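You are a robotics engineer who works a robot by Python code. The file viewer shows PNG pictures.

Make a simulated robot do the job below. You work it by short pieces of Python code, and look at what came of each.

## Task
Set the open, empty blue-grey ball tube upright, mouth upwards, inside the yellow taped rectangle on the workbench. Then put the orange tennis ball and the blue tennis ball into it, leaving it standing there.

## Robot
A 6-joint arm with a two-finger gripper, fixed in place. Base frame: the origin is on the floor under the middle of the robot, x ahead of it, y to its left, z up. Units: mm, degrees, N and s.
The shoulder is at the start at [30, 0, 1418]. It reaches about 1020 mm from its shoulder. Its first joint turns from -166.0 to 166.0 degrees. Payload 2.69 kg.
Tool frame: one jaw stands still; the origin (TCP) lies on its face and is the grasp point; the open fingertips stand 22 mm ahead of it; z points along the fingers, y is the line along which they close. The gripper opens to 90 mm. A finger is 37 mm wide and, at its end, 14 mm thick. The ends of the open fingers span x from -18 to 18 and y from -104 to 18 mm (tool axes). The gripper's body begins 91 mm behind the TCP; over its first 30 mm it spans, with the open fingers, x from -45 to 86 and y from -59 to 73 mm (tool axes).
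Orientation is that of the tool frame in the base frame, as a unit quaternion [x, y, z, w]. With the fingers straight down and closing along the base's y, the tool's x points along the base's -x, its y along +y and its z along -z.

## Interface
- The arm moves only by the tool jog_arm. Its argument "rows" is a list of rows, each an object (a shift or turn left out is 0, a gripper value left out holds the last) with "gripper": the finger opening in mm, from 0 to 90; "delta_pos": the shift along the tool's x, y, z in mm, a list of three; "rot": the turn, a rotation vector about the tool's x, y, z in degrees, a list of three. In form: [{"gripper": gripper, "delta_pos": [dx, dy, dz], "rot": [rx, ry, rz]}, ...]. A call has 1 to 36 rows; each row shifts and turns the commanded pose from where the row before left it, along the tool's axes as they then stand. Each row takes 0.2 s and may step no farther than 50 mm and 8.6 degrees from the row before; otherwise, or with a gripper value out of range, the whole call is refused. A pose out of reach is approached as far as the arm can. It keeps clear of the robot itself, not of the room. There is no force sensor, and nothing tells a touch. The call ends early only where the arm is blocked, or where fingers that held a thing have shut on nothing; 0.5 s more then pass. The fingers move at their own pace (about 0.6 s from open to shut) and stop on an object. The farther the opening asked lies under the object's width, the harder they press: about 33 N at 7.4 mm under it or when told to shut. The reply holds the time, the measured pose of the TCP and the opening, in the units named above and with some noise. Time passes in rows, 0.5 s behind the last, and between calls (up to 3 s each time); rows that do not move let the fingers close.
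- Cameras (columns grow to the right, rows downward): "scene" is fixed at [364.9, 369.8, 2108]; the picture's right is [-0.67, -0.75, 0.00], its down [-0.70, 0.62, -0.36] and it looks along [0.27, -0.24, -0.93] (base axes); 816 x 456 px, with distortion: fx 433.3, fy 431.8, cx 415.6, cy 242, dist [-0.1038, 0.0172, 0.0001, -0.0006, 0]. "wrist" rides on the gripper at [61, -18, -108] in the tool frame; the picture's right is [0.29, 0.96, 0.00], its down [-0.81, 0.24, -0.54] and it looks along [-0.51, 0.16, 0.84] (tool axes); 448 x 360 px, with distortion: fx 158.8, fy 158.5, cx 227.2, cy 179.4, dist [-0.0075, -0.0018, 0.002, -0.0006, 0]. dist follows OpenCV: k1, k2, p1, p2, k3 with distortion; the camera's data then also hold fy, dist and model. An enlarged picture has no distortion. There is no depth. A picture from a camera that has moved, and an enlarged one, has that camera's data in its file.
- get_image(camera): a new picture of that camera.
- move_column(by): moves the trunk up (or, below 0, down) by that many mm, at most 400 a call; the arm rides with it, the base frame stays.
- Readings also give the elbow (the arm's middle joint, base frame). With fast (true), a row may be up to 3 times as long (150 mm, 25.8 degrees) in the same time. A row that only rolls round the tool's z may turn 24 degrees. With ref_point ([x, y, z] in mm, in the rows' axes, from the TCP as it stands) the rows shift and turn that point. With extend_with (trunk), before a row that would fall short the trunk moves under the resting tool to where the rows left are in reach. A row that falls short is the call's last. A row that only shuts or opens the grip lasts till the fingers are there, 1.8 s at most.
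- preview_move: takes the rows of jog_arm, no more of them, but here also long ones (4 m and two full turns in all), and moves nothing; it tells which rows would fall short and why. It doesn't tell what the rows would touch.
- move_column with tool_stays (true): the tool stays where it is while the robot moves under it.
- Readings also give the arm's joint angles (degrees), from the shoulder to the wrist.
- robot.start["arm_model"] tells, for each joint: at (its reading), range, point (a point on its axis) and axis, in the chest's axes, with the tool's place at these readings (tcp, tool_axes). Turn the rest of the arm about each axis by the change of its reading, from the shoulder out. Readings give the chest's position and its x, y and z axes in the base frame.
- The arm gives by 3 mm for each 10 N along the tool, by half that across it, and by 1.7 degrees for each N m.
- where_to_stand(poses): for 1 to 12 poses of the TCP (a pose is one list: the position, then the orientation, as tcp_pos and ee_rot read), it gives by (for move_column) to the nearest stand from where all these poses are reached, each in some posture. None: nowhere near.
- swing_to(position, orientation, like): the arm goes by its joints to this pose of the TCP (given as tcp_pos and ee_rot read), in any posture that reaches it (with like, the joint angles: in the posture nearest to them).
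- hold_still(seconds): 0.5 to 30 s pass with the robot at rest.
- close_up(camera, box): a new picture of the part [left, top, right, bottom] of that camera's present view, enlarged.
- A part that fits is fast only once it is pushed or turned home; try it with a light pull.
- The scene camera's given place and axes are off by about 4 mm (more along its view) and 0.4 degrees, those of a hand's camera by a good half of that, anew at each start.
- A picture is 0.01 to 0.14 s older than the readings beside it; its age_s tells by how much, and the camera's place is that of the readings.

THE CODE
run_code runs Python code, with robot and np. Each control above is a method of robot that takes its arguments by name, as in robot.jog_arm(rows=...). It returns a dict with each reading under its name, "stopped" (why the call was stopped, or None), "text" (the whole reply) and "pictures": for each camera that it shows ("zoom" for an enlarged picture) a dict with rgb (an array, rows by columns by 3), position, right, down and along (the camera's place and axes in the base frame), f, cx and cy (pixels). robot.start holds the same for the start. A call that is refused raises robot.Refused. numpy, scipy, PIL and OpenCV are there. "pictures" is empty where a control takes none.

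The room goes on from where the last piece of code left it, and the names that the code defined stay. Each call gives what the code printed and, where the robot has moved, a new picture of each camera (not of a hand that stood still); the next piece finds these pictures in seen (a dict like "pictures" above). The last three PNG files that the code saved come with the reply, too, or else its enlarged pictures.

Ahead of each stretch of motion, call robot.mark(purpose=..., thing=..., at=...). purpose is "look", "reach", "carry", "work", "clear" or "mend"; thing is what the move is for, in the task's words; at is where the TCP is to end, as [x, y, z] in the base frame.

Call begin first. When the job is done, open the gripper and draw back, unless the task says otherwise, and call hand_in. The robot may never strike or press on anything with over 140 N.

Request:
begin()

```text
The code runs in /workdir/runs/start0.
time: 0.0
tcp_pos: [305.2, 477.8, 1506.1]
ee_rot: [0.0, 1.0, 0.0, -0.001]
gripper_width: 90.1
joint angles: [-60.1, 19.4, 0.0, 83.0, 0.0, 77.5, 60.0]
elbow: [119.0, 149.2, 1785.9]
trunk travel left (down, up): [-487.0, 53.0]
chest position: [2.4, 2.9, 1417.2]
chest axes: [[1.0, 0.0, -0.0016], [0.0, 1.0, -0.0021], [0.0016, 0.0021, 1.0]]
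at 0 s; pictures: scene, wrist
```

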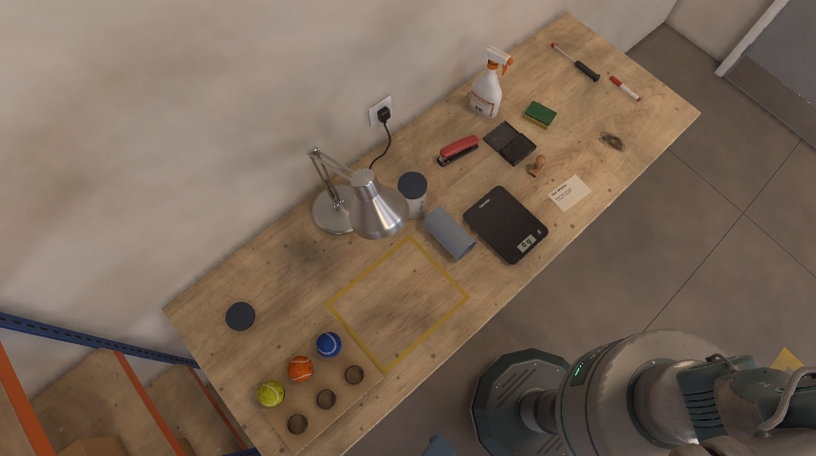

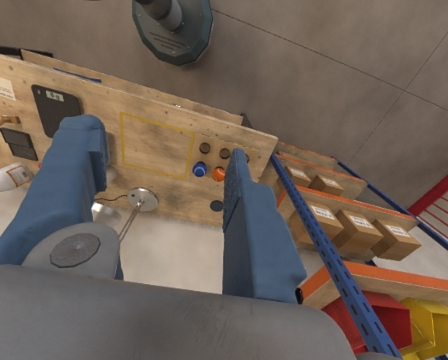

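```python
import json
from PIL import Image
s=robot.start
print({k:v for k,v in s.items() if k not in('pictures',)})
for k,p in s['pictures'].items():
    print(k,{a:b for a,b in p.items() if a!='rgb'})
r=robot.close_up(camera='scene',box=[380,160,540,280])
print(r['text']); z1=r['pictures']['zoom']; print({a:b for a,b in z1.items() if a!='rgb'}, z1['rgb'].shape)
r=robot.close_up(camera='scene',box=[230,290,400,450]); z2=r['pictures']['zoom']
r=robot.close_up(camera='scene',box=[290,130,520,390]); z3=r['pictures']['zoom']
```

```text
{'stopped': None, 'text': 'time: 0.0\ntcp_pos: [305.2, 477.8, 1506.1]\nee_rot: [0.0, 1.0, 0.0, -0.001]\ngripper_width: 90.1\njoint angles: [-60.1, 19.4, 0.0, 83.0, 0.0, 77.5, 60.0]\nelbow: [119.0, 149.2, 1785.9]\ntrunk travel left (down, up): [-487.0, 53.0]\nchest position: [2.4, 2.9, 1417.2]\nchest axes: [[1.0, 0.0, -0.0016], [0.0, 1.0, -0.0021], [0.0016, 0.0021, 1.0]]', 'time': 0.0, 'tcp_pos': [305.2, 477.8, 1506.1], 'ee_rot': [0.0, 1.0, 0.0, -0.001], 'gripper_width': 90.1, 'joint angles': [-60.1, 19.4, 0.0, 83.0, 0.0, 77.5, 60.0], 'elbow': [119.0, 149.2, 1785.9], 'trunk travel left (down, up)': [-487.0, 53.0], 'chest position': [2.4, 2.9, 1417.2], 'chest axes': [[1.0, 0.0, -0.0016], [0.0, 1.0, -0.0021], [0.0016, 0.0021, 1.0]], 'arm_model': {'at': [-60.05, 19.37, 0.0, 83.04, 0.0, 77.52, 60.05], 'range': [[-164.0, 164.0], [-84.0, 118.0], [0.0, 0.0], [2.0, 147.0], [-164.0, 164.0], [-115.0, 115.0], [-172.0, 172.0]], 'point': [[28.0, -2.7, -172.4], [27.7, -3.0, 0.7], [47.6, 31.7, 115.6], [112.8, 145.1, 370.7], [175.5, 253.8, 383.9], [299.7, 469.3, 329.9], [299.8, 469.6, 259.9]], 'axis': [[0.0016, 0.0021, -1.0], [-0.8665, 0.4992, -0.0004], [0.0, 0.0, 0.0], [-0.8665, 0.4992, -0.0004], [0.4879, 0.8467, -0.2123], [-0.8665, 0.4992, -0.0004], [0.0023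, 0.0032, -1.0]], 'slides': [False, False, False, False, False, False, False], 'tcp': [300.2, 470.1, 91.9], 'tool_axes': [[-1.0, -0.0001, -0.0023], [-0.0001, 1.0, 0.0032], [0.0023, 0.0032, -1.0]]}}
scene {'position': array([ 364.9,  369.8, 2108. ]), 'right': array([-0.6655, -0.7464,  0.    ]), 'down': array([-0.6975,  0.6218, -0.3562]), 'along': array([ 0.2659, -0.237 , -0.9344]), 'f': 433.3, 'cx': 415.6, 'cy': 242.0, 'fy': 431.8, 'dist': array([-1.038e-01,  1.720e-02,  1.000e-04, -6.000e-04,  0.000e+00]), 'model': 'radial', 'age_s': 0.09}
wrist {'position': array([ 245.3,  458.2, 1615. ]), 'right': array([-2.899e-01,  9.571e-01, -6.000e-04]), 'down': array([0.8083, 0.2452, 0.5354]), 'along': array([ 0.5125,  0.1547, -0.8446]), 'f': 158.8, 'cx': 227.2, 'cy': 179.4, 'fy': 158.5, 'dist': array([-0.0075, -0.0018,  0.002 , -0.0006,  0.    ]), 'model': 'radial', 'age_s': 0.108}
3.72 times; it has an f, cx and cy of its own
{'position': array([ 364.9,  369.8, 2108. ]), 'right': array([-0.6655, -0.7464,  0.    ]), 'down': array([-0.6975,  0.6218, -0.3562]), 'along': array([ 0.2659, -0.237 , -0.9344]), 'f': 1609.8, 'cx': 240.2, 'cy': 309.6, 'age_s': 0.09} (453, 816, 3)
at 0 s; pictures: 002_zoom.png, 003_zoom.png, 004_zoom.png
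```

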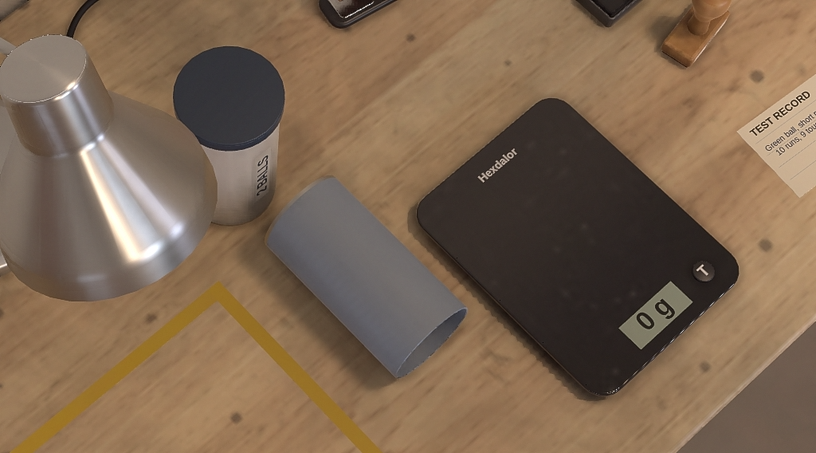

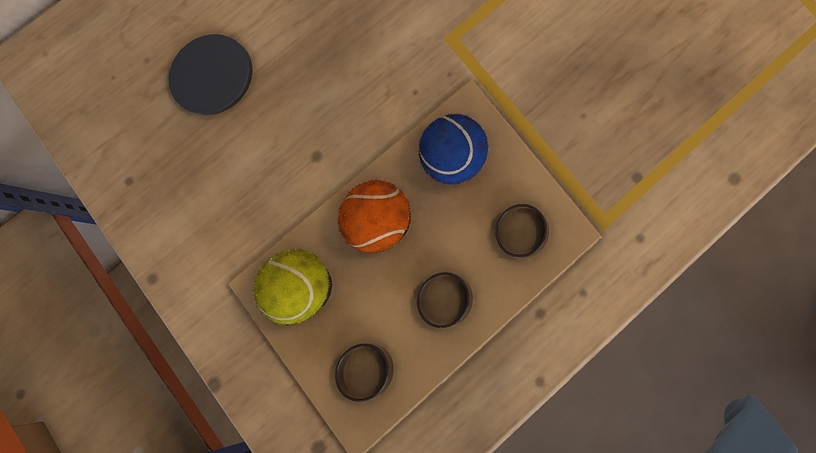

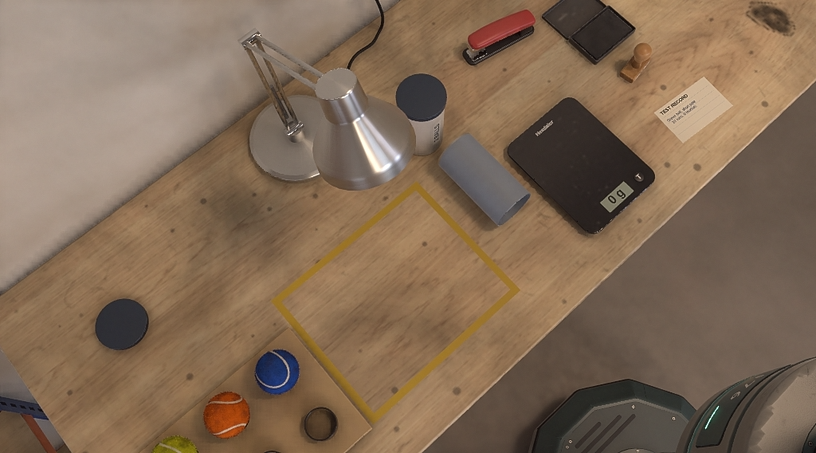

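```python
import cv2
from scipy.spatial.transform import Rotation as R
def ray(p,u,v):
    if 'dist' in p and p.get('dist') is not None:
        K=np.array([[p['f'],0,p['cx']],[0,p.get('fy',p['f']),p['cy']],[0,0,1]])
        x,y=cv2.undistortPointsIter(np.array([[[u,v]]],float),K,np.array(p['dist']),None,None,(3,100,1e-9))[0,0]
    else:
        x=(u-p['cx'])/p['f']; y=(v-p['cy'])/p.get('fy',p['f'])
    d=np.array(p['along'])+x*np.array(p['right'])+y*np.array(p['down'])
    return np.array(p['position'],float),d/np.linalg.norm(d)
def onz(p,u,v,z):
    o,d=ray(p,u,v); return o+d*(z-o[2])/d[2]
def proj(p,X):
    X=np.atleast_2d(np.array(X,float))-np.array(p['position'])
    c=np.stack([X@np.array(p['right']),X@np.array(p['down']),X@np.array(p['along'])],1)
    x=c[:,0]/c[:,2]; y=c[:,1]/c[:,2]
    if p.get('dist') is not None:
        k1,k2,p1,p2,k3=p['dist']; r2=x*x+y*y; f=1+k1*r2+k2*r2**2+k3*r2**3
        x,y=x*f+2*p1*x*y+p2*(r2+2*x*x), y*f+p1*(r2+2*y*y)+2*p2*x*y
    return np.stack([p['f']*x+p['cx'],p.get('fy',p['f'])*y+p['cy']],1)
def tri(*rays):
    A=np.zeros((3,3));b=np.zeros(3)
    for o,d in rays:
        M=np.eye(3)-np.outer(d,d);A+=M;b+=M@o
    X=np.linalg.solve(A,b)
    return X,[round(float(np.linalg.norm(np.cross(X-o,d))),1) for o,d in rays]
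np.set_printoptions(precision=1,suppress=True)
r=robot.close_up(camera='wrist',box=[105,95,245,205]); w1=r['pictures']['zoom']; print(r['text'],w1['rgb'].shape)
r=robot.close_up(camera='wrist',box=[0,60,140,230]); w2=r['pictures']['zoom']
r=robot.close_up(camera='wrist',box=[180,130,250,190]); w3=r['pictures']['zoom']
```

```text
3.17 times; it has an f, cx and cy of its own (358, 448, 3)
at 0 s; pictures: 005_zoom.png, 006_zoom.png, 007_zoom.png
```

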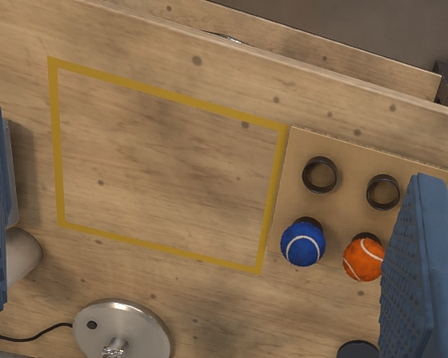

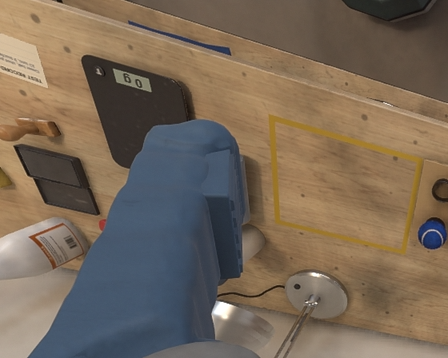

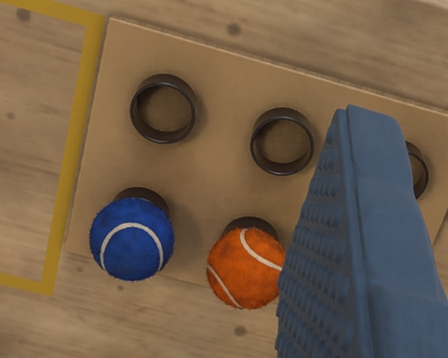

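```python
prs=[((521,290),(48,56)),((374,423),(289,123)),((272,301),(261,274)),((418,181),(58,226))]
for a,b in prs: print(tri(ray(z3,*a),ray(w1,*b)))
print('blue',tri(ray(z2,453,148.5),ray(w3,132,239)))
print('orange',tri(ray(z2,374,216),ray(w3,247,268)))
print('ring',tri(ray(z2,521,230),ray(w3,163,112)))
print('knot',tri(ray(z2,637,177),ray(w3,23,15)))
print('knot',tri(ray(z2,734,179),ray(w1,196.5,61)))
print('knot',tri(ray(z1,236,418),ray(w1,100.5,183)))
print('knot',tri(ray(z2,316,157),ray(w3,240,330)))
print('board',tri(ray(z2,602,237),ray(w3,110,17)))
r=robot.close_up(camera='scene',box=[410,195,490,271]); t1=r['pictures']['zoom'];print(r['text'])
r=robot.close_up(camera='scene',box=[275,320,355,396]); b1=r['pictures']['zoom']
r=robot.close_up(camera='scene',box=[295,135,435,250]); l1=r['pictures']['zoom']
```

```text
(array([476.5,  65.4, 916.8]), [2.7, 2.7])
(array([476.1, 379.5, 908.8]), [0.3, 0.3])
(array([734.8, 381. , 909.9]), [0.2, 0.2])
(array([735. ,  63.1, 912.5]), [2.6, 2.6])
blue (array([625.1, 439.5, 969.5]), [1.0, 1.0])
orange (array([625.6, 533.3, 967.5]), [1.7, 1.7])
ring (array([525.7, 439.2, 945.8]), [1.0, 1.0])
knot (array([491.7, 323.4, 922.3]), [0.1, 0.1])
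knot (array([426. , 253.4, 927.3]), [0.6, 0.6])
knot (array([639.6, 130.6, 917.6]), [0.9, 0.9])
knot (array([724.8, 551.3, 909.2]), [2.0, 2.0])
board (array([470. , 386.1, 936.6]), [0.2, 0.2])
5.91 times; it has an f, cx and cy of its own
at 0 s; pictures: 008_zoom.png, 009_zoom.png, 010_zoom.png
```

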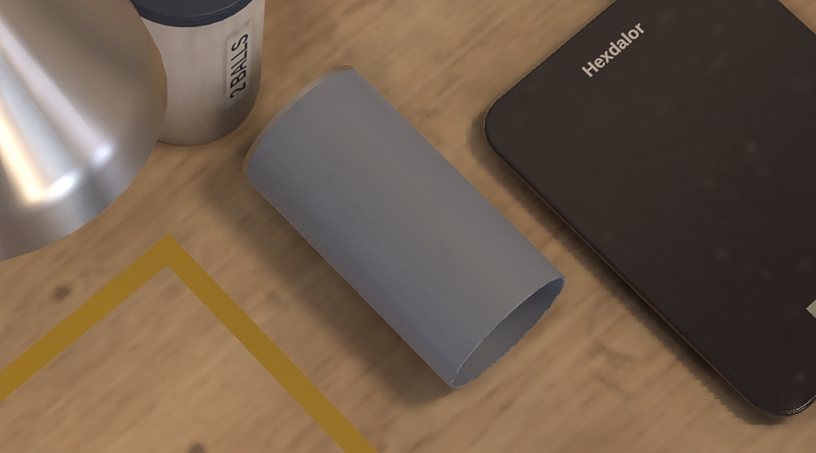

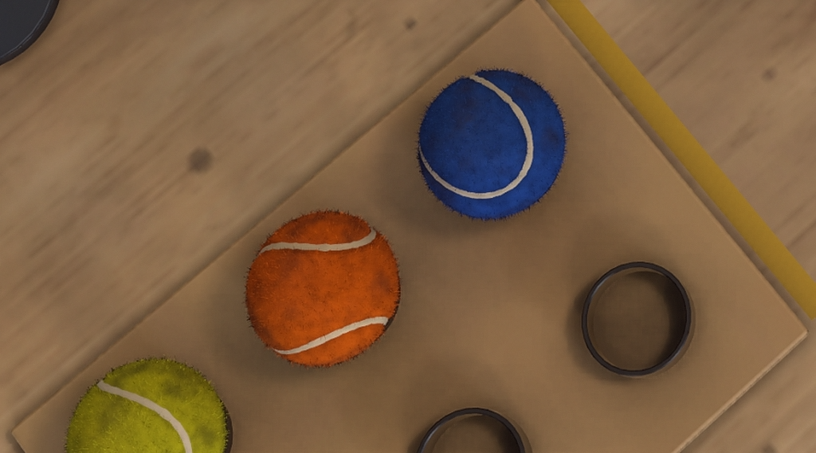

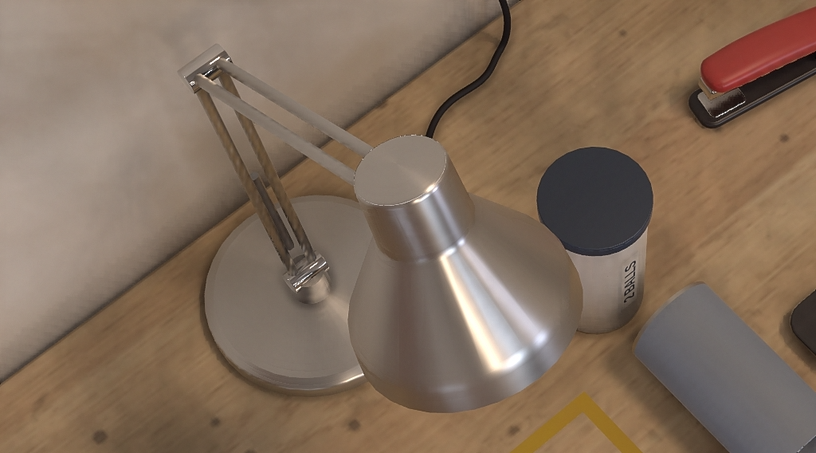

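```python
ZT=915
for n,(u,v,d) in dict(blue=(492,144,148),orange=(323,288,154)).items():
    o,c=ray(b1,u,v); a=np.arccos(ray(b1,u-d/2,v)[1]@ray(b1,u+d/2,v)[1])
    for D in (65,67): print(n,D,o+c*D/2/np.sin(a/2))
for zz in (ZT+38,):
    P=[onz(t1,u,v,zz) for u,v in [(245,172),(350,67),(564,279),(454,388)]]
    print(np.array(P)); print(np.linalg.norm(P[0]-P[1]),np.linalg.norm(P[2]-P[3]),np.linalg.norm(P[0]-P[3]),np.linalg.norm(P[1]-P[2]))
print('scale',[onz(z1,u,v,ZT+20) for u,v in [(412,213),(548,92),(745,270),(603,402)]])
print('can bottom',onz(z1,228,180,ZT),'top',[onz(z1,229,95,ZT+h) for h in (130,150,170)])
print('lamp base',onz(l1,312,293,ZT+20))
for h in (250,300,350,400,450): print(h,onz(l1,465,303,ZT+h),onz(l1,400,170,ZT+h),onz(l1,205,65,ZT+h))
r=robot.close_up(camera='wrist',box=[75,175,165,250]); w4=r['pictures']['zoom']
r=robot.close_up(camera='wrist',box=[85,130,135,190]); w5=r['pictures']['zoom']
r=robot.close_up(camera='scene',box=[420,250,816,456]); 
```

```text
blue 65 [622.1 439.5 982.3]
blue 67 [630.  441.7 947.6]
orange 65 [620.7 531.8 988.9]
orange 67 [628.6 536.8 954.5]
[[722.3  24.  953. ]
 [729.7 -53.1 953. ]
 [578.1 -53.2 953. ]
 [573.4  24.7 953. ]]
77.50576134168644 78.0546590840211 148.8677948309032 151.56214951170915
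scale [array([669., -85., 935.]), array([ 673.2, -244. ,  935. ]), array([ 459.1, -246.5,  935. ]), array([458.1, -84.2, 935. ])]
can bottom [795.7  -0.9 915. ] top [array([ 800.6,   -7.4, 1045. ]), array([ 792.4,   -0.3, 1065. ]), array([ 784.2,    6.8, 1085. ])]
lamp base [928.9 171.5 935. ]
250 [ 750.  144. 1165.] [ 849.1  114.9 1165. ] [ 994.7  160.8 1165. ]
300 [ 729.5  155.9 1215. ] [ 823.5  128.4 1215. ] [ 961.3  171.9 1215. ]
350 [ 709.1  167.9 1265. ] [ 797.8  141.9 1265. ] [ 927.9  183.  1265. ]
400 [ 688.7  179.9 1315. ] [ 772.1  155.5 1315. ] [ 894.5  194.1 1315. ]
450 [ 668.3  191.9 1365. ] [ 746.4  169.  1365. ] [ 861.1  205.2 1365. ]
at 0 s; pictures: 011_zoom.png, 012_zoom.png, 013_zoom.png
```

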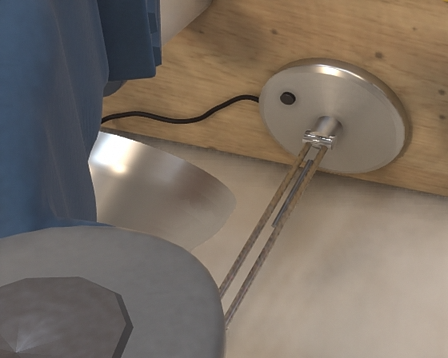

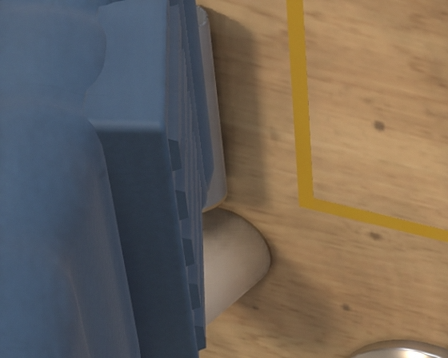

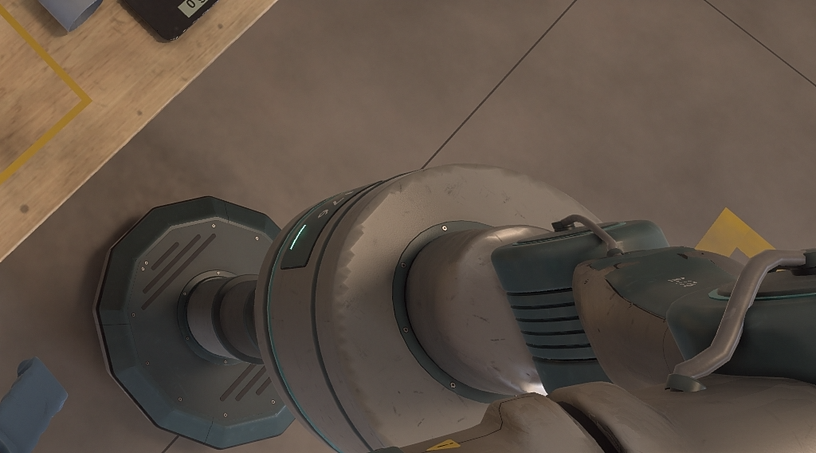

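```python
from scipy.optimize import least_squares
def circ(c,n,r,N=720):
    n=np.array(n,float);n/=np.linalg.norm(n)
    a=np.cross(n,[0,1,0.1]);a/=np.linalg.norm(a);b=np.cross(n,a)
    t=np.linspace(0,2*np.pi,N)
    return np.array(c)+r*(np.outer(np.cos(t),a)+np.outer(np.sin(t),b))
def dpoly(P,q):
    A=P[:-1];B=P[1:];d=B-A;t=np.clip(((q-A)*d).sum(1)/((d*d).sum(1)+1e-12),0,1)
    return np.min(np.linalg.norm(A+d*t[:,None]-q,axis=1))
obs=[(w4,[(100,131),(130,137),(170,152),(205,171),(228,190),(236,203)]),(l1,[(348,325),(360,368),(400,402),(450,412),(500,400),(545,372),(575,330),(583,295),(570,255)])]
def res(x):
    C=circ(x[:3],[x[3],x[4],1],x[5]);o=[]
    for p,pts in obs:
        Q=proj(p,C); o+=[dpoly(Q,np.array(q)) for q in pts]
    return o
for h in(1200,1300):
    f=least_squares(res,[*onz(l1,465,303,h),0,0,75]);print(np.round(f.x,2).tolist(),f.cost)
am=s['arm_model']
CP=np.array(s['chest position']);CA=np.array(s['chest axes']).T
def fk(q,dz=0,full=False):
    Rm=np.eye(3);t=np.zeros(3);pts=[]
    for i in range(7):
        ax=np.array(am['axis'][i]);p=np.array(am['point'][i])
        pts.append(CP+[0,0,dz]+CA@(Rm@p+t))
        if np.linalg.norm(ax)<.5: continue
        Ri=R.from_rotvec(ax/np.linalg.norm(ax)*np.radians(q[i]-am['at'][i])).as_matrix()
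        t=t+Rm@(p-Ri@p);Rm=Rm@Ri
    P=CP+[0,0,dz]+CA@(Rm@np.array(am['tcp'])+t);O=CA@Rm@np.array(am['tool_axes']).T
    return (P,O,np.array(pts)) if full else (P,O)
print(fk(am['at'],full=True)); print(fk([0]*7,full=True))
```

```text
[717.61, 163.98, 1235.8, 0.32, 0.01, 69.03] 10.955299751952913
[717.61, 163.98, 1235.8, 0.32, 0.01, 69.03] 10.955299752109594
(array([ 302.7,  473.2, 1507.6]), array([[-1., -0.,  0.],
       [-0.,  1.,  0.],
       [-0.,  0., -1.]]), array([[  30.1,   -0.2, 1244.8],
       [  30.1,   -0.1, 1417.9],
       [  50.2,   34.8, 1532.7],
       [ 115.8,  148.8, 1787.4],
       [ 178.5,  257.5, 1800.3],
       [ 302.6,  472.9, 1745.6],
       [ 302.6,  473. , 1675.6]]))
(array([  30. ,   -0. , 2435.8]), array([[ 1., -0., -0.],
       [ 0.,  1.,  0.],
       [ 0., -0.,  1.]]), array([[  30.1,   -0.2, 1244.8],
       [  30.2,   -0.1, 1417.9],
       [  30.1,   -0.1, 1539.5],
       [  69.7,   -0. , 1823.5],
       [  30.1,   -0.1, 1943.3],
       [  30.1,   -0.1, 2197.8],
       [  30. ,   -0. , 2267.8]]))
at 0 s; pictures: none, as the robot has not moved
```

```python
r=robot.close_up(camera='wrist',box=[0,100,200,290]); g1=r['pictures']['zoom']
r=robot.close_up(camera='wrist',box=[170,135,340,310]); g2=r['pictures']['zoom']
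r=robot.close_up(camera='scene',box=[380,400,480,456]); g3=r['pictures']['zoom']
def pose(r): return np.array(r['tcp_pos'],float),R.from_quat(r['ee_rot']).as_matrix()
P0,O0=pose(s)
for t in [(0,0,0),(18,0,22),(-18,0,22),(18,0,-40),(-18,0,-40),(18,-90,22),(-18,-90,22),(18,-90,0),(-18,-90,0),(18,-90,-20),(-18,-90,-20),(18,-104,22)]:
    X=P0+O0@np.array(t);print(t,proj(g1,X),proj(g2,X),proj(g3,X))
```

```text
(0, 0, 0) [[443.1 139.6]] [[170.1  78.2]] [[ 40.2 812.4]]
(18, 0, 22) [[454.1  83.7]] [[182.4  16.2]] [[120.6 877.1]]
(-18, 0, 22) [[432.6 146.8]] [[158.6  86.2]] [[-19.2 690.6]]
(18, 0, -40) [[463.  157.9]] [[192.2  98.5]] [[ 98.8 978.5]]
(-18, 0, -40) [[428.8 240.1]] [[154.3 189.7]] [[-57.1 767.9]]
(18, -90, 22) [[249.1  23. ]] [[-45.  -51.1]] [[519.6 470.5]]
(-18, -90, 22) [[252.7 100.5]] [[-41.   34.8]] [[378.3 298. ]]
(18, -90, 0) [[214.6  33.2]] [[-83.3 -39.8]] [[528. 487.]]
(-18, -90, 0) [[223.9 121. ]] [[-72.9  57.6]] [[381.2 307.7]]
(18, -90, -20) [[170.1  46.4]] [[-132.6  -25.2]] [[536.2 503.2]]
(-18, -90, -20) [[188.9 146.1]] [[-111.7   85.4]] [[384.  317.2]]
(18, -104, 22) [[212.9  12.2]] [[-85.1 -63. ]] [[578.9 410. ]]
at 0 s; pictures: 014_zoom.png, 015_zoom.png, 016_zoom.png
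```

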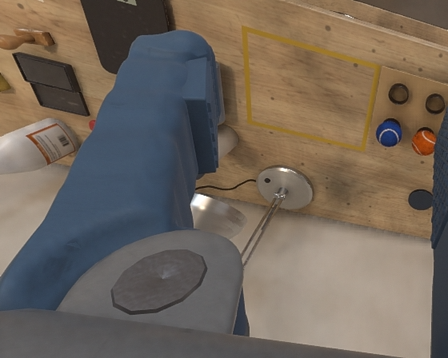

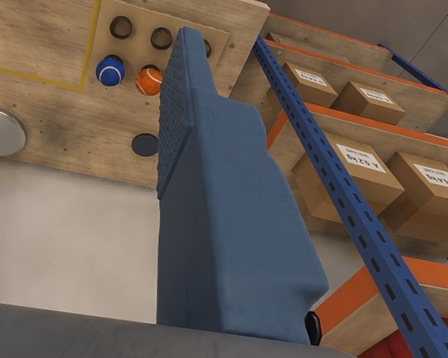

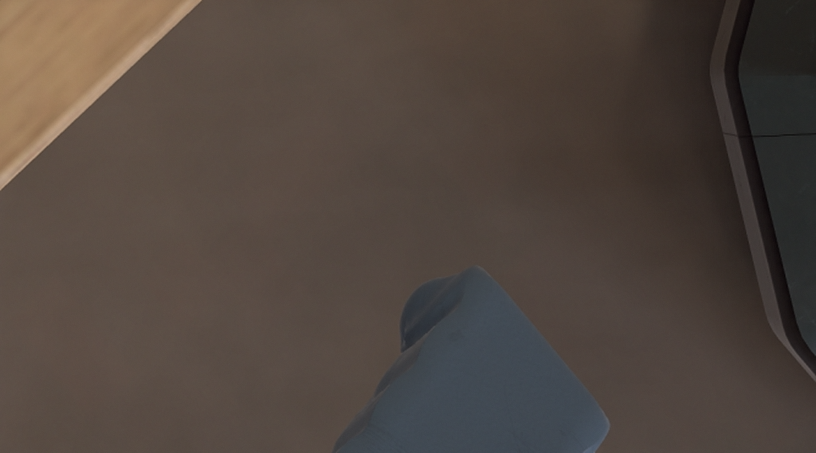

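```python
r=robot.close_up(camera='wrist',box=[45,108,135,200]); g4=r['pictures']['zoom']
Image.fromarray(g4['rgb']).resize((896,716),Image.BICUBIC).save('g4.png')
r=robot.close_up(camera='wrist',box=[200,143,290,235]); g5=r['pictures']['zoom']
Image.fromarray(g5['rgb']).resize((896,716),Image.BICUBIC).save('g5.png')
def toolx(p,u,v,x,P=P0,O=O0):
    o,d=ray(p,u,v);o=O.T@(o-P);d=O.T@d
    return o+d*(x-o[0])/d[0]
for x in(20,25,30,35): print('pivot',toolx(g1,160,281,x))
X,e=tri(ray(g3,412,292),ray(g1,208,44));print(O0.T@(X-P0),e)
X,e=tri(ray(g3,402,345),ray(g1,216,65));print(O0.T@(X-P0),e)
```

```text
pivot [ 20.  -42.5 -87.8]
pivot [ 25.  -39.6 -90.4]
pivot [ 30.  -36.8 -93. ]
pivot [ 35.  -33.9 -95.7]
[  -5.6 -101.5   23.4] [11.2, 11.2]
[ -5.  -93.1  11.2] [7.4, 7.4]
at 0 s; pictures: g4.png, g5.png
```

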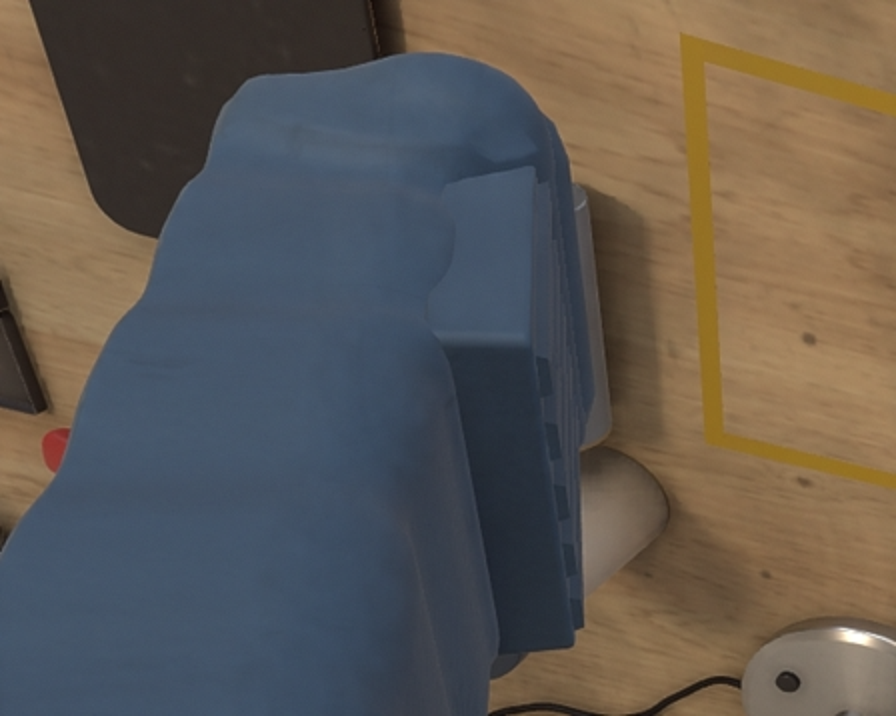

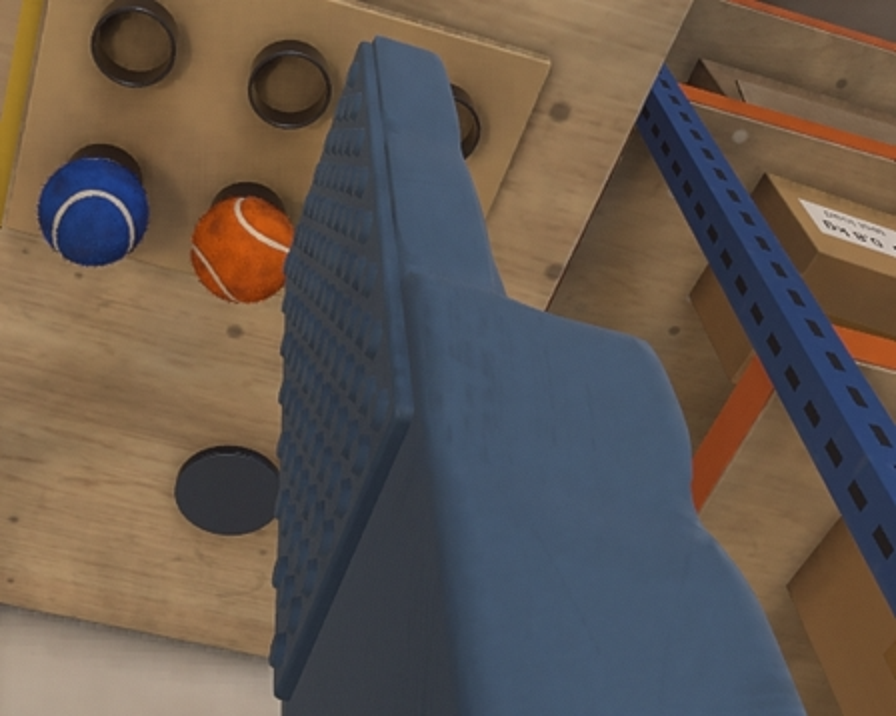

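```python
def tooly(p,u,v,y,P=P0,O=O0):
    o,d=ray(p,u,v);o=O.T@(o-P);d=O.T@d
    return o+d*(y-o[1])/d[1]
for q in [(364,43),(396,418),(276,697),(282,340)]: print('fixed',q,tooly(g5,q[0]/2,q[1]/2,0))
for w in (12,14,16,18,20):
    print(w,'rear near',toolx(g4,532/2,340/2,w),'rear far',toolx(g4,575/2,645/2,-w),'front near',toolx(g4,536/2,168/2,w),'tip',toolx(g4,550/2,120/2,w),toolx(g4,595/2,405/2,-w),toolx(g4,430/2,52/2,w),toolx(g4,250/2,78/2,w))
for q in [(478,266),(412,290),(402,345),(610,420),(335,445)]: print('scene',q,toolx(g3,*q,-18),toolx(g3,*q,18))
```

```text
fixed (364, 43) [15.1  0.  15.6]
fixed (396, 418) [ 14.4   0.  -46.9]
fixed (276, 697) [-13.4   0.  -47.2]
fixed (282, 340) [-15.2   0.    2. ]
12 rear near [ 12.  -72.4 -33.6] rear far [-12.  -70.8 -35.7] front near [ 12.  -88.   -8.2] tip [ 12.  -93.2   1.9] [-12.  -87.9  -4.4] [  12.  -108.     9.5] [  12.  -110.6   -6.1]
14 rear near [ 14.  -70.2 -36.7] rear far [-14.  -72.2 -33.6] front near [ 14.  -85.2 -12.4] tip [ 14.  -90.2  -2.7] [-14.  -89.8  -1.5] [  14.  -104.4    4.6] [  14.  -106.8  -10.3]
16 rear near [ 16.  -68.  -39.8] rear far [-16.  -73.7 -31.6] front near [ 16.  -82.3 -16.6] tip [ 16.  -87.1  -7.3] [-16.  -91.7   1.4] [  16.  -100.7   -0.3] [  16.  -103.   -14.6]
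18 rear near [ 18.  -65.8 -43. ] rear far [-18.  -75.1 -29.6] front near [ 18.  -79.5 -20.7] tip [ 18.  -84.  -11.9] [-18.  -93.6   4.3] [ 18.  -97.   -5.3] [ 18.  -99.2 -18.9]
20 rear near [ 20.  -63.6 -46.1] rear far [-20.  -76.5 -27.5] front near [ 20.  -76.6 -24.9] tip [ 20.  -81.  -16.5] [-20.  -95.5   7.2] [ 20.  -93.3 -10.2] [ 20.  -95.4 -23.1]
scene (478, 266) [ -18.  -106.7  -79.2] [  18.  -105.5  385.6]
scene (412, 290) [-18.  -96.1 -20.8] [ 18.  -85.5 496. ]
scene (402, 345) [-18.  -91.4 -83.4] [ 18.  -76.7 377.6]
scene (610, 420) [ -18.  -107.5 -290.7] [  18. -107.  -14.]
scene (335, 445) [ -18.   -78.  -121.2] [ 18.  -51.2 306.2]
at 0 s; pictures: none, as the robot has not moved
```

```python
rng=np.array(am['range']);idx=[0,1,3,4,5,6]
def ik(P,O,q0,dz=0):
    def f(x):
        q=np.zeros(7);q[idx]=x;p,o=fk(q,dz)
        return np.r_[p-P,300*R.from_matrix(o@O.T).as_rotvec()]
    r=least_squares(f,np.array(q0,float)[idx]);q=np.zeros(7);q[idx]=r.x
    return q,round(r.cost,3),bool(np.all((q>=rng[:,0]-1e-6)&(q<=rng[:,1]+1e-6)))
def Odown(yaw): return R.from_euler('z',yaw,degrees=True).as_matrix()@np.diag([-1.,1,-1])
def Ohor(psi):
    z=np.array([np.cos(np.radians(psi)),np.sin(np.radians(psi)),0]);x=np.array([0,0,1.]);return np.stack([x,np.cross(z,x),z],1)
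def slerp(A,B,t): return R.from_rotvec(t*R.from_matrix(B@A.T).as_rotvec()).as_matrix()@A
Pg=np.array([621,28,953.]);qg=ik(Pg,Odown(0),am['at']);print('grasp',qg,fk(qg[0],full=True)[2][3:])
for psi in (110,90,75,60,45,-30,-45,-60):
    O=Ohor(psi);P=np.array([555,295,1025.])+38.5*O[:,1];q=qg[0];ok=True;m=[]
    for t in np.linspace(0,1,16):
        q,c,k=ik(Pg+(P-Pg)*t+[0,0,100*np.sin(np.pi*t)],slerp(Odown(0),O,t),q);ok&=k;m.append(q[5])
    print(psi,q,ok,round(min(m)),round(max(m)),fk(q,full=True)[2][[3,5]].round().tolist(),round(np.degrees(R.from_matrix(O@Odown(0).T).magnitude())))
for yaw in(-90,90): print(yaw,ik(np.array([627,535,975.])+33.5*Odown(yaw)[:,1],Odown(yaw),am['at']))
# rack post
W0=s['pictures']['wrist'];S0=s['pictures']['scene']
def flat(r):
    o,d=r;d=d*[1,1,0];return o*[1,1,0],d/np.linalg.norm(d)
print('post',tri(flat(ray(W0,350,292)),flat(ray(S0,50,330))))
print('bench',[onz(S0,u,v,ZT) for u,v in [(162,309),(567,11),(701,114),(345,452),(262,453)]])
```

```text
grasp (array([-2.7, 71. ,  0. , 83.9,  0. , 25.2,  2.7]), np.float64(0.0), True) [[ 426.    18.8 1512.9]
 [ 512.7   22.8 1421.3]
 [ 621.    27.9 1191. ]
 [ 621.    28.  1121. ]]
110 [ -7.5 101.4   0.   41.3  80.   97.5  36.6] True 25 98 [[417.0, 51.0, 1299.0], [673.0, 84.0, 1025.0]] 109
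90 [-5.8 91.9  0.  68.6 95.5 88.1 19.4] True 25 88 [[432.0, 41.0, 1365.0], [593.0, 57.0, 1025.0]] 120
75 [ -6.3  88.5   0.   82.6 111.1  86.8   8.3] True 25 87 [[434.0, 45.0, 1389.0], [531.0, 55.0, 1025.0]] 129
60 [ -9.   87.    0.   93.3 129.   90.2  -0.2] True 25 90 [[432.0, 64.0, 1400.0], [469.0, 70.0, 1025.0]] 139
45 [-14.6  86.8   0.  100.9 149.3  96.6  -3.9] True 25 97 [[424.0, 102.0, 1401.0], [414.0, 100.0, 1025.0]] 149
-30 [-51.8  87.9   0.   86.2 -98.1  89.2  -5.8] True 25 89 [[282.0, 320.0, 1393.0], [330.0, 381.0, 1025.0]] 159
-45 [-52.9  90.6   0.   73.3 -82.4  92.2 -15.9] True 25 92 [[274.0, 323.0, 1374.0], [360.0, 436.0, 1025.0]] 149
-60 [-52.3  95.8   0.   56.4 -70.1 100.2 -26. ] True 25 100 [[274.0, 316.0, 1338.0], [403.0, 482.0, 1025.0]] 139
-90 (array([-40.3,  98.9,   0. ,  11.6,   0. ,  63.4, 130.3]), np.float64(1465.337), True)
90 (array([-43.5,  99.4,   0. ,  11.6,   0. ,  67.3, -46.5]), np.float64(120.35), True)
post (array([-176.7,  -68.2,    0. ]), [0.0, 0.0])
bench [array([1036.1,  751.1,  915. ]), array([ 1034.7, -1022. ,   915. ]), array([  394.5, -1012.7,   915. ]), array([395.5, 582.9, 915. ]), array([532.6, 747.9, 915. ])]
at 0 s; pictures: none, as the robot has not moved
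```

```python
def pq(P,O): return [*map(float,P),*map(float,R.from_matrix(O).as_quat())]
poses=[pq(Pg,Odown(0)),pq([590,300,1020],Ohor(90)),pq([665,540,970],Odown(-90)),pq([665,540,1130],Odown(-90)),pq([585,300,1130],Odown(-90))]
print(robot.where_to_stand(poses=poses)['text'])
for dz in(-100,-150,-200):
    for P,O,q0 in[(Pg,Odown(0),qg[0]),([590,300,1020],Ohor(90),[-5.8,80,0,68.6,95.5,88.1,19.4]),([665,540,970],Odown(-90),[-40,70,0,60,0,50,130]),([585,300,1130],Odown(-90),[-30,50,0,80,0,50,120])]:
        q=ik(np.array(P),O,q0,dz);print(dz,q,fk(q[0],dz,True)[2][3])
print(flat(ray(W0,350,292)),flat(ray(S0,50,330)))
from scipy.interpolate import PchipInterpolator, CubicSpline
from scipy.spatial.transform import Slerp
def plan(P0,O0,wps,step=42,rstep=7.5,grip=None,ease=True,rounding=0.0):
    """wps: list of (P,O). Polyline with rounded corners, eased ends. returns rows, poses"""
    Ps=[np.array(P0,float)]+[np.array(w[0],float) for w in wps];Os=[O0]+[w[1] for w in wps]
    L=[0]
    for i in range(len(Ps)-1):
        L.append(L[-1]+max(np.linalg.norm(Ps[i+1]-Ps[i])/step,np.degrees(R.from_matrix(Os[i+1]@Os[i].T).magnitude())/rstep,1e-3))
    L=np.array(L);fp=PchipInterpolator(L,np.array(Ps));fo=Slerp(L,R.from_matrix(np.array(Os)))
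    n=max(1,int(np.ceil(L[-1]+(1.2 if ease and L[-1]>0.3 else 0))))
    while True:
        w=np.ones(n)
        if ease and n>=3: w[0]=.55;w[-1]=.4
        if ease and n>=6: w[-2]=.8
        t=np.r_[0,np.cumsum(w)]/w.sum()*L[-1];t[-1]=L[-1];t=np.clip(t,0,L[-1])
        PP=fp(t);OO=fo(t).as_matrix();rows=[]
        for i in range(n):
            rows.append({'delta_pos':(OO[i].T@(PP[i+1]-PP[i])).tolist(),'rot':np.degrees(R.from_matrix(OO[i].T@OO[i+1]).as_rotvec()).tolist()})
        if max(np.linalg.norm(r['delta_pos']) for r in rows)<49.5 and max(np.linalg.norm(r['rot']) for r in rows)<8.5: break
        n+=1
    if grip is not None:
        for r in rows: r['gripper']=grip
    return rows,PP,OO
```

```text
by: None
-100 (array([-2.7, 58.9,  0. , 90.7,  0. , 30.4,  2.7]), np.float64(0.0), True) [ 397.4   17.4 1493.7]
-100 (array([-6.3, 78.3,  0. , 82.9, 96. , 88. , 18.7]), np.float64(0.0), True) [ 432.8   44.7 1361.7]
-100 (array([-40.4,  92.2,   0. ,  11.6,   0. ,  71. , 130.4]), np.float64(1001.851), True) [ 337.7  261.5 1262.7]
-100 (array([-28.4,  45.3,   0. ,  84. ,   0. ,  50.6, 118.4]), np.float64(0.0), True) [ 308.3  150.4 1574.8]
-150 (array([-2.7, 53.3,  0. , 92.6,  0. , 34.1,  2.7]), np.float64(0.0), True) [ 378.5   16.5 1478.7]
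-150 (array([-6.3, 71.7,  0. , 88.2, 96. , 87.8, 20. ]), np.float64(0.0), True) [ 425.2   43.8 1358. ]
-150 (array([-40.4,  88.7,   0. ,  11.6,   0. ,  74.9, 130.4]), np.float64(825.146), True) [ 339.7  263.2 1237.6]
-150 (array([-28.4,  41.6,   0. ,  82.5,   0. ,  55.9, 118.4]), np.float64(0.0), True) [ 292.8  142.  1545.1]
-200 (array([-2.7, 48. ,  0. , 93.6,  0. , 38.4,  2.7]), np.float64(0.0), True) [ 357.7   15.5 1459.8]
-200 (array([-6.3, 65.3,  0. , 92.5, 95.9, 87.6, 22.1]), np.float64(0.0), True) [ 412.8   42.4 1351.6]
-200 (array([-40.4,  85.2,   0. ,  11.6,   0. ,  78.6, 130.4]), np.float64(756.795), True) [ 340.5  264.  1212.5]
-200 (array([-28.4,  38.4,   0. ,  80. ,   0. ,  61.6, 118.4]), np.float64(0.0), True) [ 278.8  134.4 1511.3]
(array([245.3, 458.2,   0. ]), array([ 0.6,  0.8, -0. ])) (array([364.9, 369.8,   0. ]), array([ 0.8,  0.6, -0. ]))
at 0 s; pictures: scene, wrist
```

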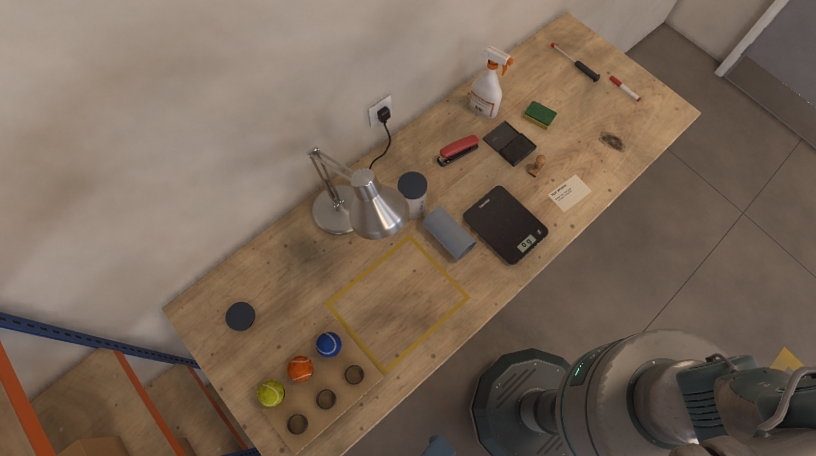

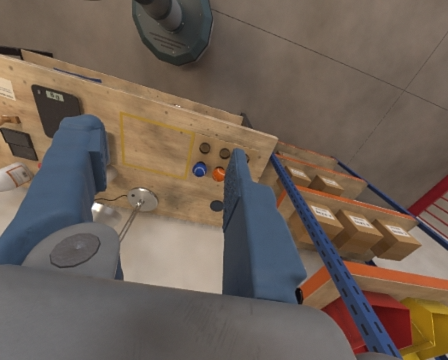

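```python
last=s
def go(wps,grip=None,pre=None,post=None,dry=False,**k):
    global last
    P,O=pose(last);rows,PP,OO=plan(P,O,wps,grip=grip,**k)
    rows=(pre or [])+rows+(post or [])
    if dry:
        print(len(rows),robot.preview_move(rows=rows)['text']);return PP,OO
    last=robot.jog_arm(rows=rows);print(len(rows),'rows;',last['stopped']);print(last['text']);return last
PP,OO=go([([560,28,1080],Odown(0))],dry=True)
```

```text
18 every row is in reach
at 0 s; pictures: scene, wrist
```

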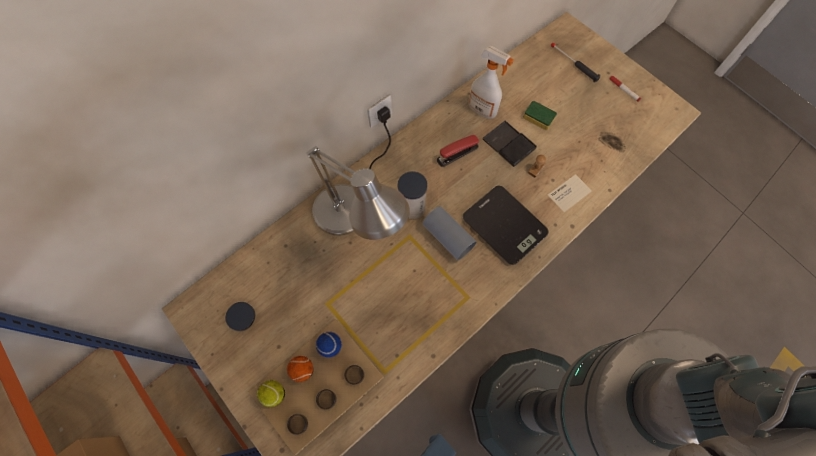

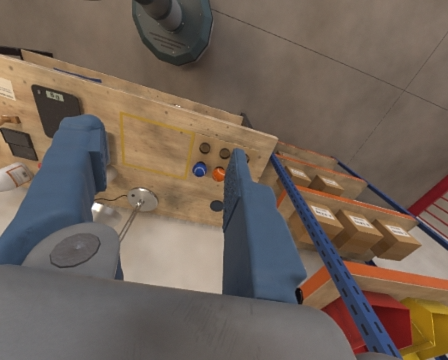

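```python
robot.mark(purpose='reach',thing='blue-grey ball tube',at=[560,28,1080])
r1=go([([560,28,1080],Odown(0))],grip=90)
```

```text
18 rows; None
time: 4.8
tcp_pos: [560.0, 24.4, 1082.7]
ee_rot: [0.0, 1.0, 0.0, -0.001]
gripper_width: 90.1
joint angles: [-2.6, 50.1, 0.0, 105.6, -0.2, 24.2, 2.7]
elbow: [367.2, 13.7, 1648.4]
joints allow a turn about the tool's z of: [170.0, -170.0]
trunk travel left (down, up): [-487.0, 53.0]
chest position: [5.4, 0.8, 1417.6]
chest axes: [[1.0, 0.0, -0.0034], [0.0, 1.0, -0.0002], [0.0034, 0.0002, 1.0]]
at 5 s; pictures: scene, wrist
```

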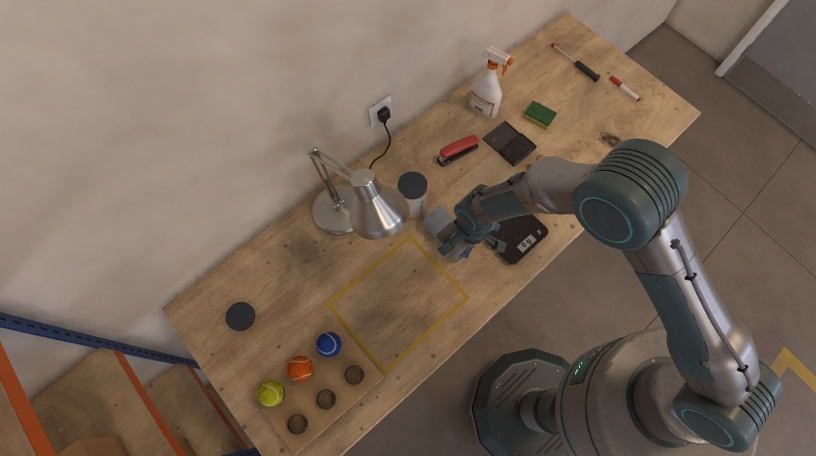

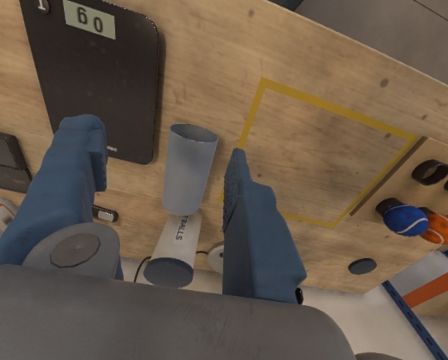

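```python
W1=seen['wrist']
def zoom(cam,box,name,k=2):
    p=robot.close_up(camera=cam,box=box)['pictures']['zoom']
    h,w=p['rgb'].shape[:2]
    q=dict(p);q['rgb']=np.array(Image.fromarray(p['rgb']).resize((w*k,h*k),Image.BICUBIC));q['f']=p['f']*k;q['cx']=(p['cx']+.5)*k-.5;q['cy']=(p['cy']+.5)*k-.5
    Image.fromarray(q['rgb']).save(name+'.png');return q
a1=zoom('wrist',[130,115,260,225],'a1')
a2=zoom('wrist',[235,65,448,255],'a2')
a3=zoom('scene',[400,165,560,275],'a3',1)
```

```text
at 5 s; pictures: a1.png, a2.png, a3.png
```

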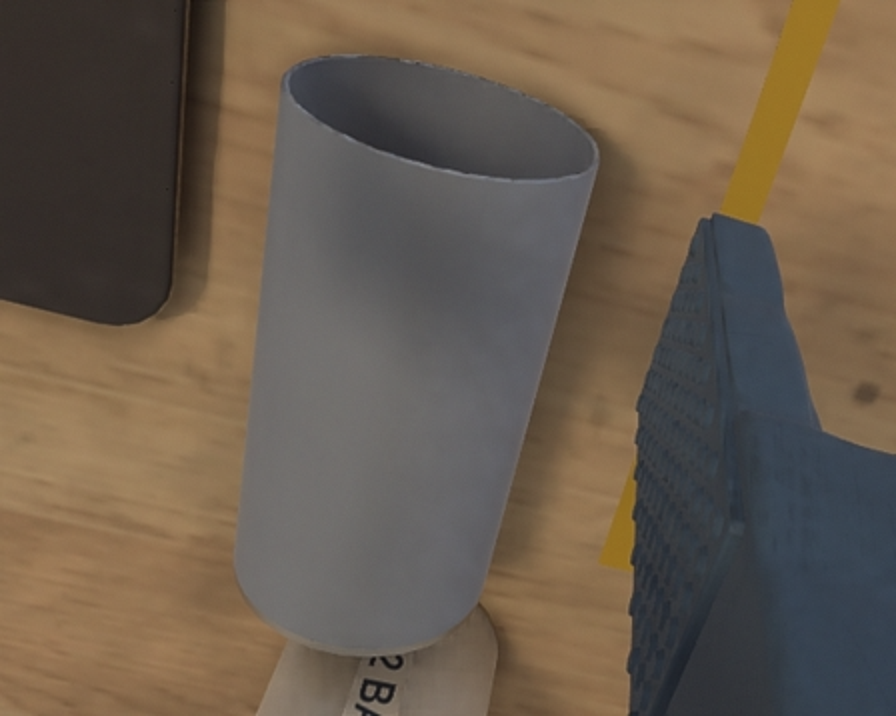

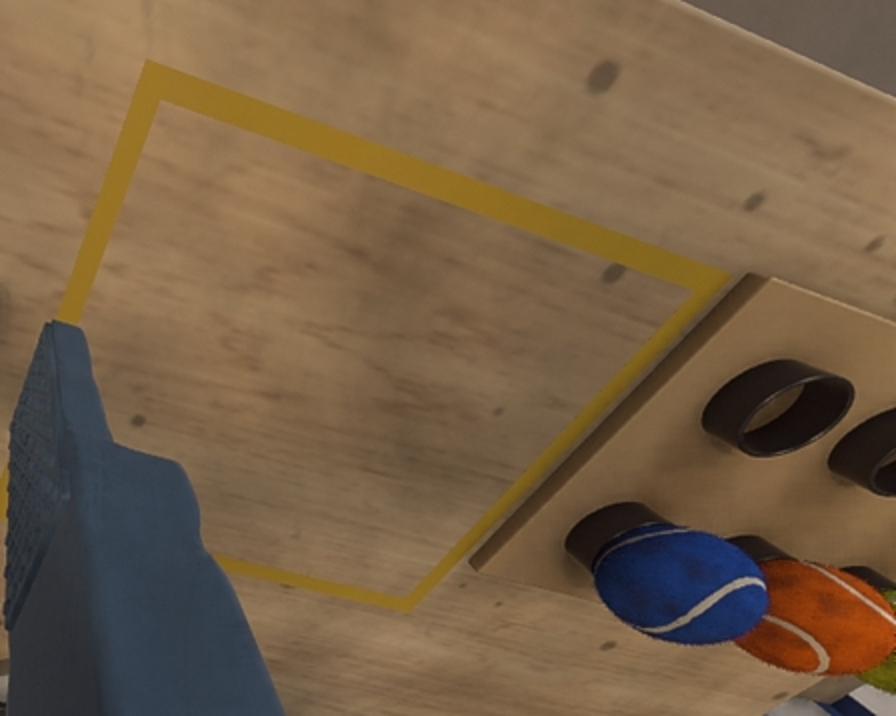

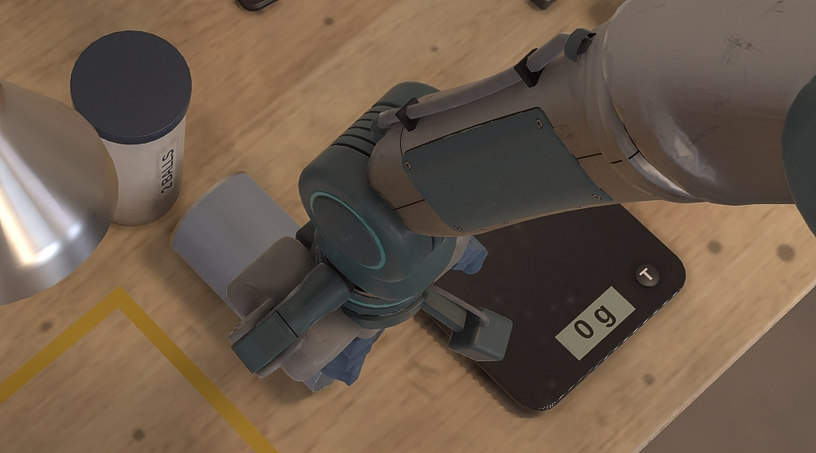

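```python
P1,O1=pose(r1)
for q in[(232,348),(258,377),(275,312),(228,295),(330,265)]: print('bracket',toolx(a3,*q,0,P1,O1),toolx(a3,*q,-15,P1,O1),toolx(a3,*q,15,P1,O1))
def adj(p,e):
    q=dict(p);C=np.stack([p['right'],p['down'],p['along']],1);u,_,vt=np.linalg.svd(C);C=u@vt
    q['position']=np.array(p['position'])+C@e[:3];C=C@R.from_rotvec(np.radians(e[3:])).as_matrix()
    q['right'],q['down'],q['along']=C.T;return q
def isscene(p): return p['position'][2]>2000
tab=[[(z3,521,290),(w1,48,56),(a2,147,58)],[(z2,607,229),(w3,104,16),(a2,733,273)],[(z2,446,38),(w3,52,295),(a2,409,613)],[(t1,169,232),(w5,299,206),(a1,600,565)],
 [(z2,637,177),(w3,23,15),(a2,613,273)],[(z2,734,179),(w1,196.5,61),(a2,603,77)],[(z1,236,418),(w5,379,125.5),(a1,867,393)],[(z2,641,238),(w1,276,100),(a2,754,201)],[(b1,200,160),(w3,240,330),(a2,607,646)]]
rim=[(a1,[(283,85),(296,64),(340,54),(400,57),(470,74),(540,99),(585,126),(599,155)]),(t1,[(564,283),(549,310),(520,342),(487,370),(458,388)])]
rimtop=[(a1,[(310,117),(350,141),(400,160),(460,175),(520,181),(570,177)]),(t1,[(462,362),(490,327),(525,296),(550,279)])]
side=[(a1,[(276,140),(262,290),(249,420),(238,540),(590,200),(556,325),(520,460),(492,565)]),(t1,[(260,193),(340,272),(430,364),(375,90),(460,175),(545,260)])]
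bot=[(a1,[(250,600),(290,633),(350,650),(410,645),(460,618)]),(t1,[(252,150),(285,110),(325,78)])]
balls={'blue':[(b1,[(418,145),(567,145),(492,69),(492,219),(440,92),(545,197)]),(w3,[(89,239),(175,239),(132,197),(132,281)]),(a2,[(595,575),(680,528),(768,598),(700,645),(630,625),(740,550)])],
       'orange':[(b1,[(246,288),(400,288),(323,210),(323,366),(269,343),(377,233)]),(w3,[(206,268),(247,227),(247,309),(218,297)]),(a2,[(800,561),(830,675),(760,658),(870,588)])]}
def resB(x):
    es,ew,zt=x[:6],x[6:12],x[12];A=lambda p:adj(p,es if isscene(p) else ew)
    o=list(es/[3,3,5,.3,.3,.3])+list(ew/[1.5,1.5,2.5,.2,.2,.2])
    sig=lambda p:p['f']*(0.0006 if isscene(p) else 0.002)
    k=13
    for ob in tab:
        X=[x[k],x[k+1],zt];k+=2
        for p,u,v in ob:o+=list((proj(A(p),X)[0]-[u,v])/sig(p))
    mx,my,yaw,r,L=x[k:k+5];k+=5
    a=np.array([np.cos(np.radians(yaw)),np.sin(np.radians(yaw)),0]);M=np.array([mx,my,zt+r])
    for S,c,rr in((rim,M,r),(rimtop,M,r-.3),(bot,M+a*L,r)):
        for p,pts in S:
            Q=proj(A(p),circ(c,a,rr,240));o+=[dpoly(Q,np.array(q))/sig(p) for q in pts]
    for p,pts in side:
        for q in pts:
            oo,d=ray(A(p),*q);n=np.cross(d,a);n/=np.linalg.norm(n);o.append((abs((M-oo)@n)-r)/.6)
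    for nme in balls:
        C=x[k:k+3];k+=3
        for p,pts in balls[nme]:
            for q in pts:
                oo,d=ray(A(p),*q);o.append((np.linalg.norm(np.cross(C-oo,d))-x[-1])/1.)
    return np.array(o)
x0=np.r_[np.zeros(12),915,np.concatenate([onz(*ob[0],915)[:2] for ob in tab]),576,-14,0,38,147,628,441,965,627,535,965,33.5]
fB=least_squares(resB,x0);x=fB.x;sd=np.sqrt(np.diag(np.linalg.inv(fB.jac.T@fB.jac)))
np.set_printoptions(precision=2)
print(fB.cost,'scene',x[:6],'wrist',x[6:12],'zt',x[12],sd[12]);print(x[13:21].reshape(-1,2));print('tube',x[31:36],sd[31:36]);print('balls',x[36:],sd[36:])
```

```text
bracket [   0.   110.8 -188.9] [ -15.    92.9 -125.3] [  15.   128.6 -252.5]
bracket [  0.   84.9 -93.6] [-15.   65.1 -22.8] [  15.   104.7 -164.5]
bracket [   0.    80.7 -187.8] [ -15.    60.6 -124.1] [  15.   100.8 -251.5]
bracket [   0.   118.7 -275. ] [ -15.   101.4 -217.9] [  15.   135.9 -332. ]
bracket [   0.    41.7 -188. ] [ -15.    18.5 -124.3] [  15.    64.8 -251.6]
32.78357795223711 scene [0.77 0.12 2.25 0.25 0.09 0.37] wrist [ 0.14  0.23 -0.29  0.01 -0.23  0.5 ] zt 898.6625644358327 2.16045560762449
[[479.15  54.89]
 [480.66 374.66]
 [742.77 374.19]
 [742.31  53.15]]
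tube [581.28 -24.32  -0.25  38.44 147.79] [1.74 1.52 0.16 0.13 0.43]
balls [632.81 435.41 955.   633.89 530.71 953.88  33.16] [1.96 1.76 2.26 2.08 1.85 2.45 0.2 ]
at 5 s; pictures: none, as the robot has not moved
```

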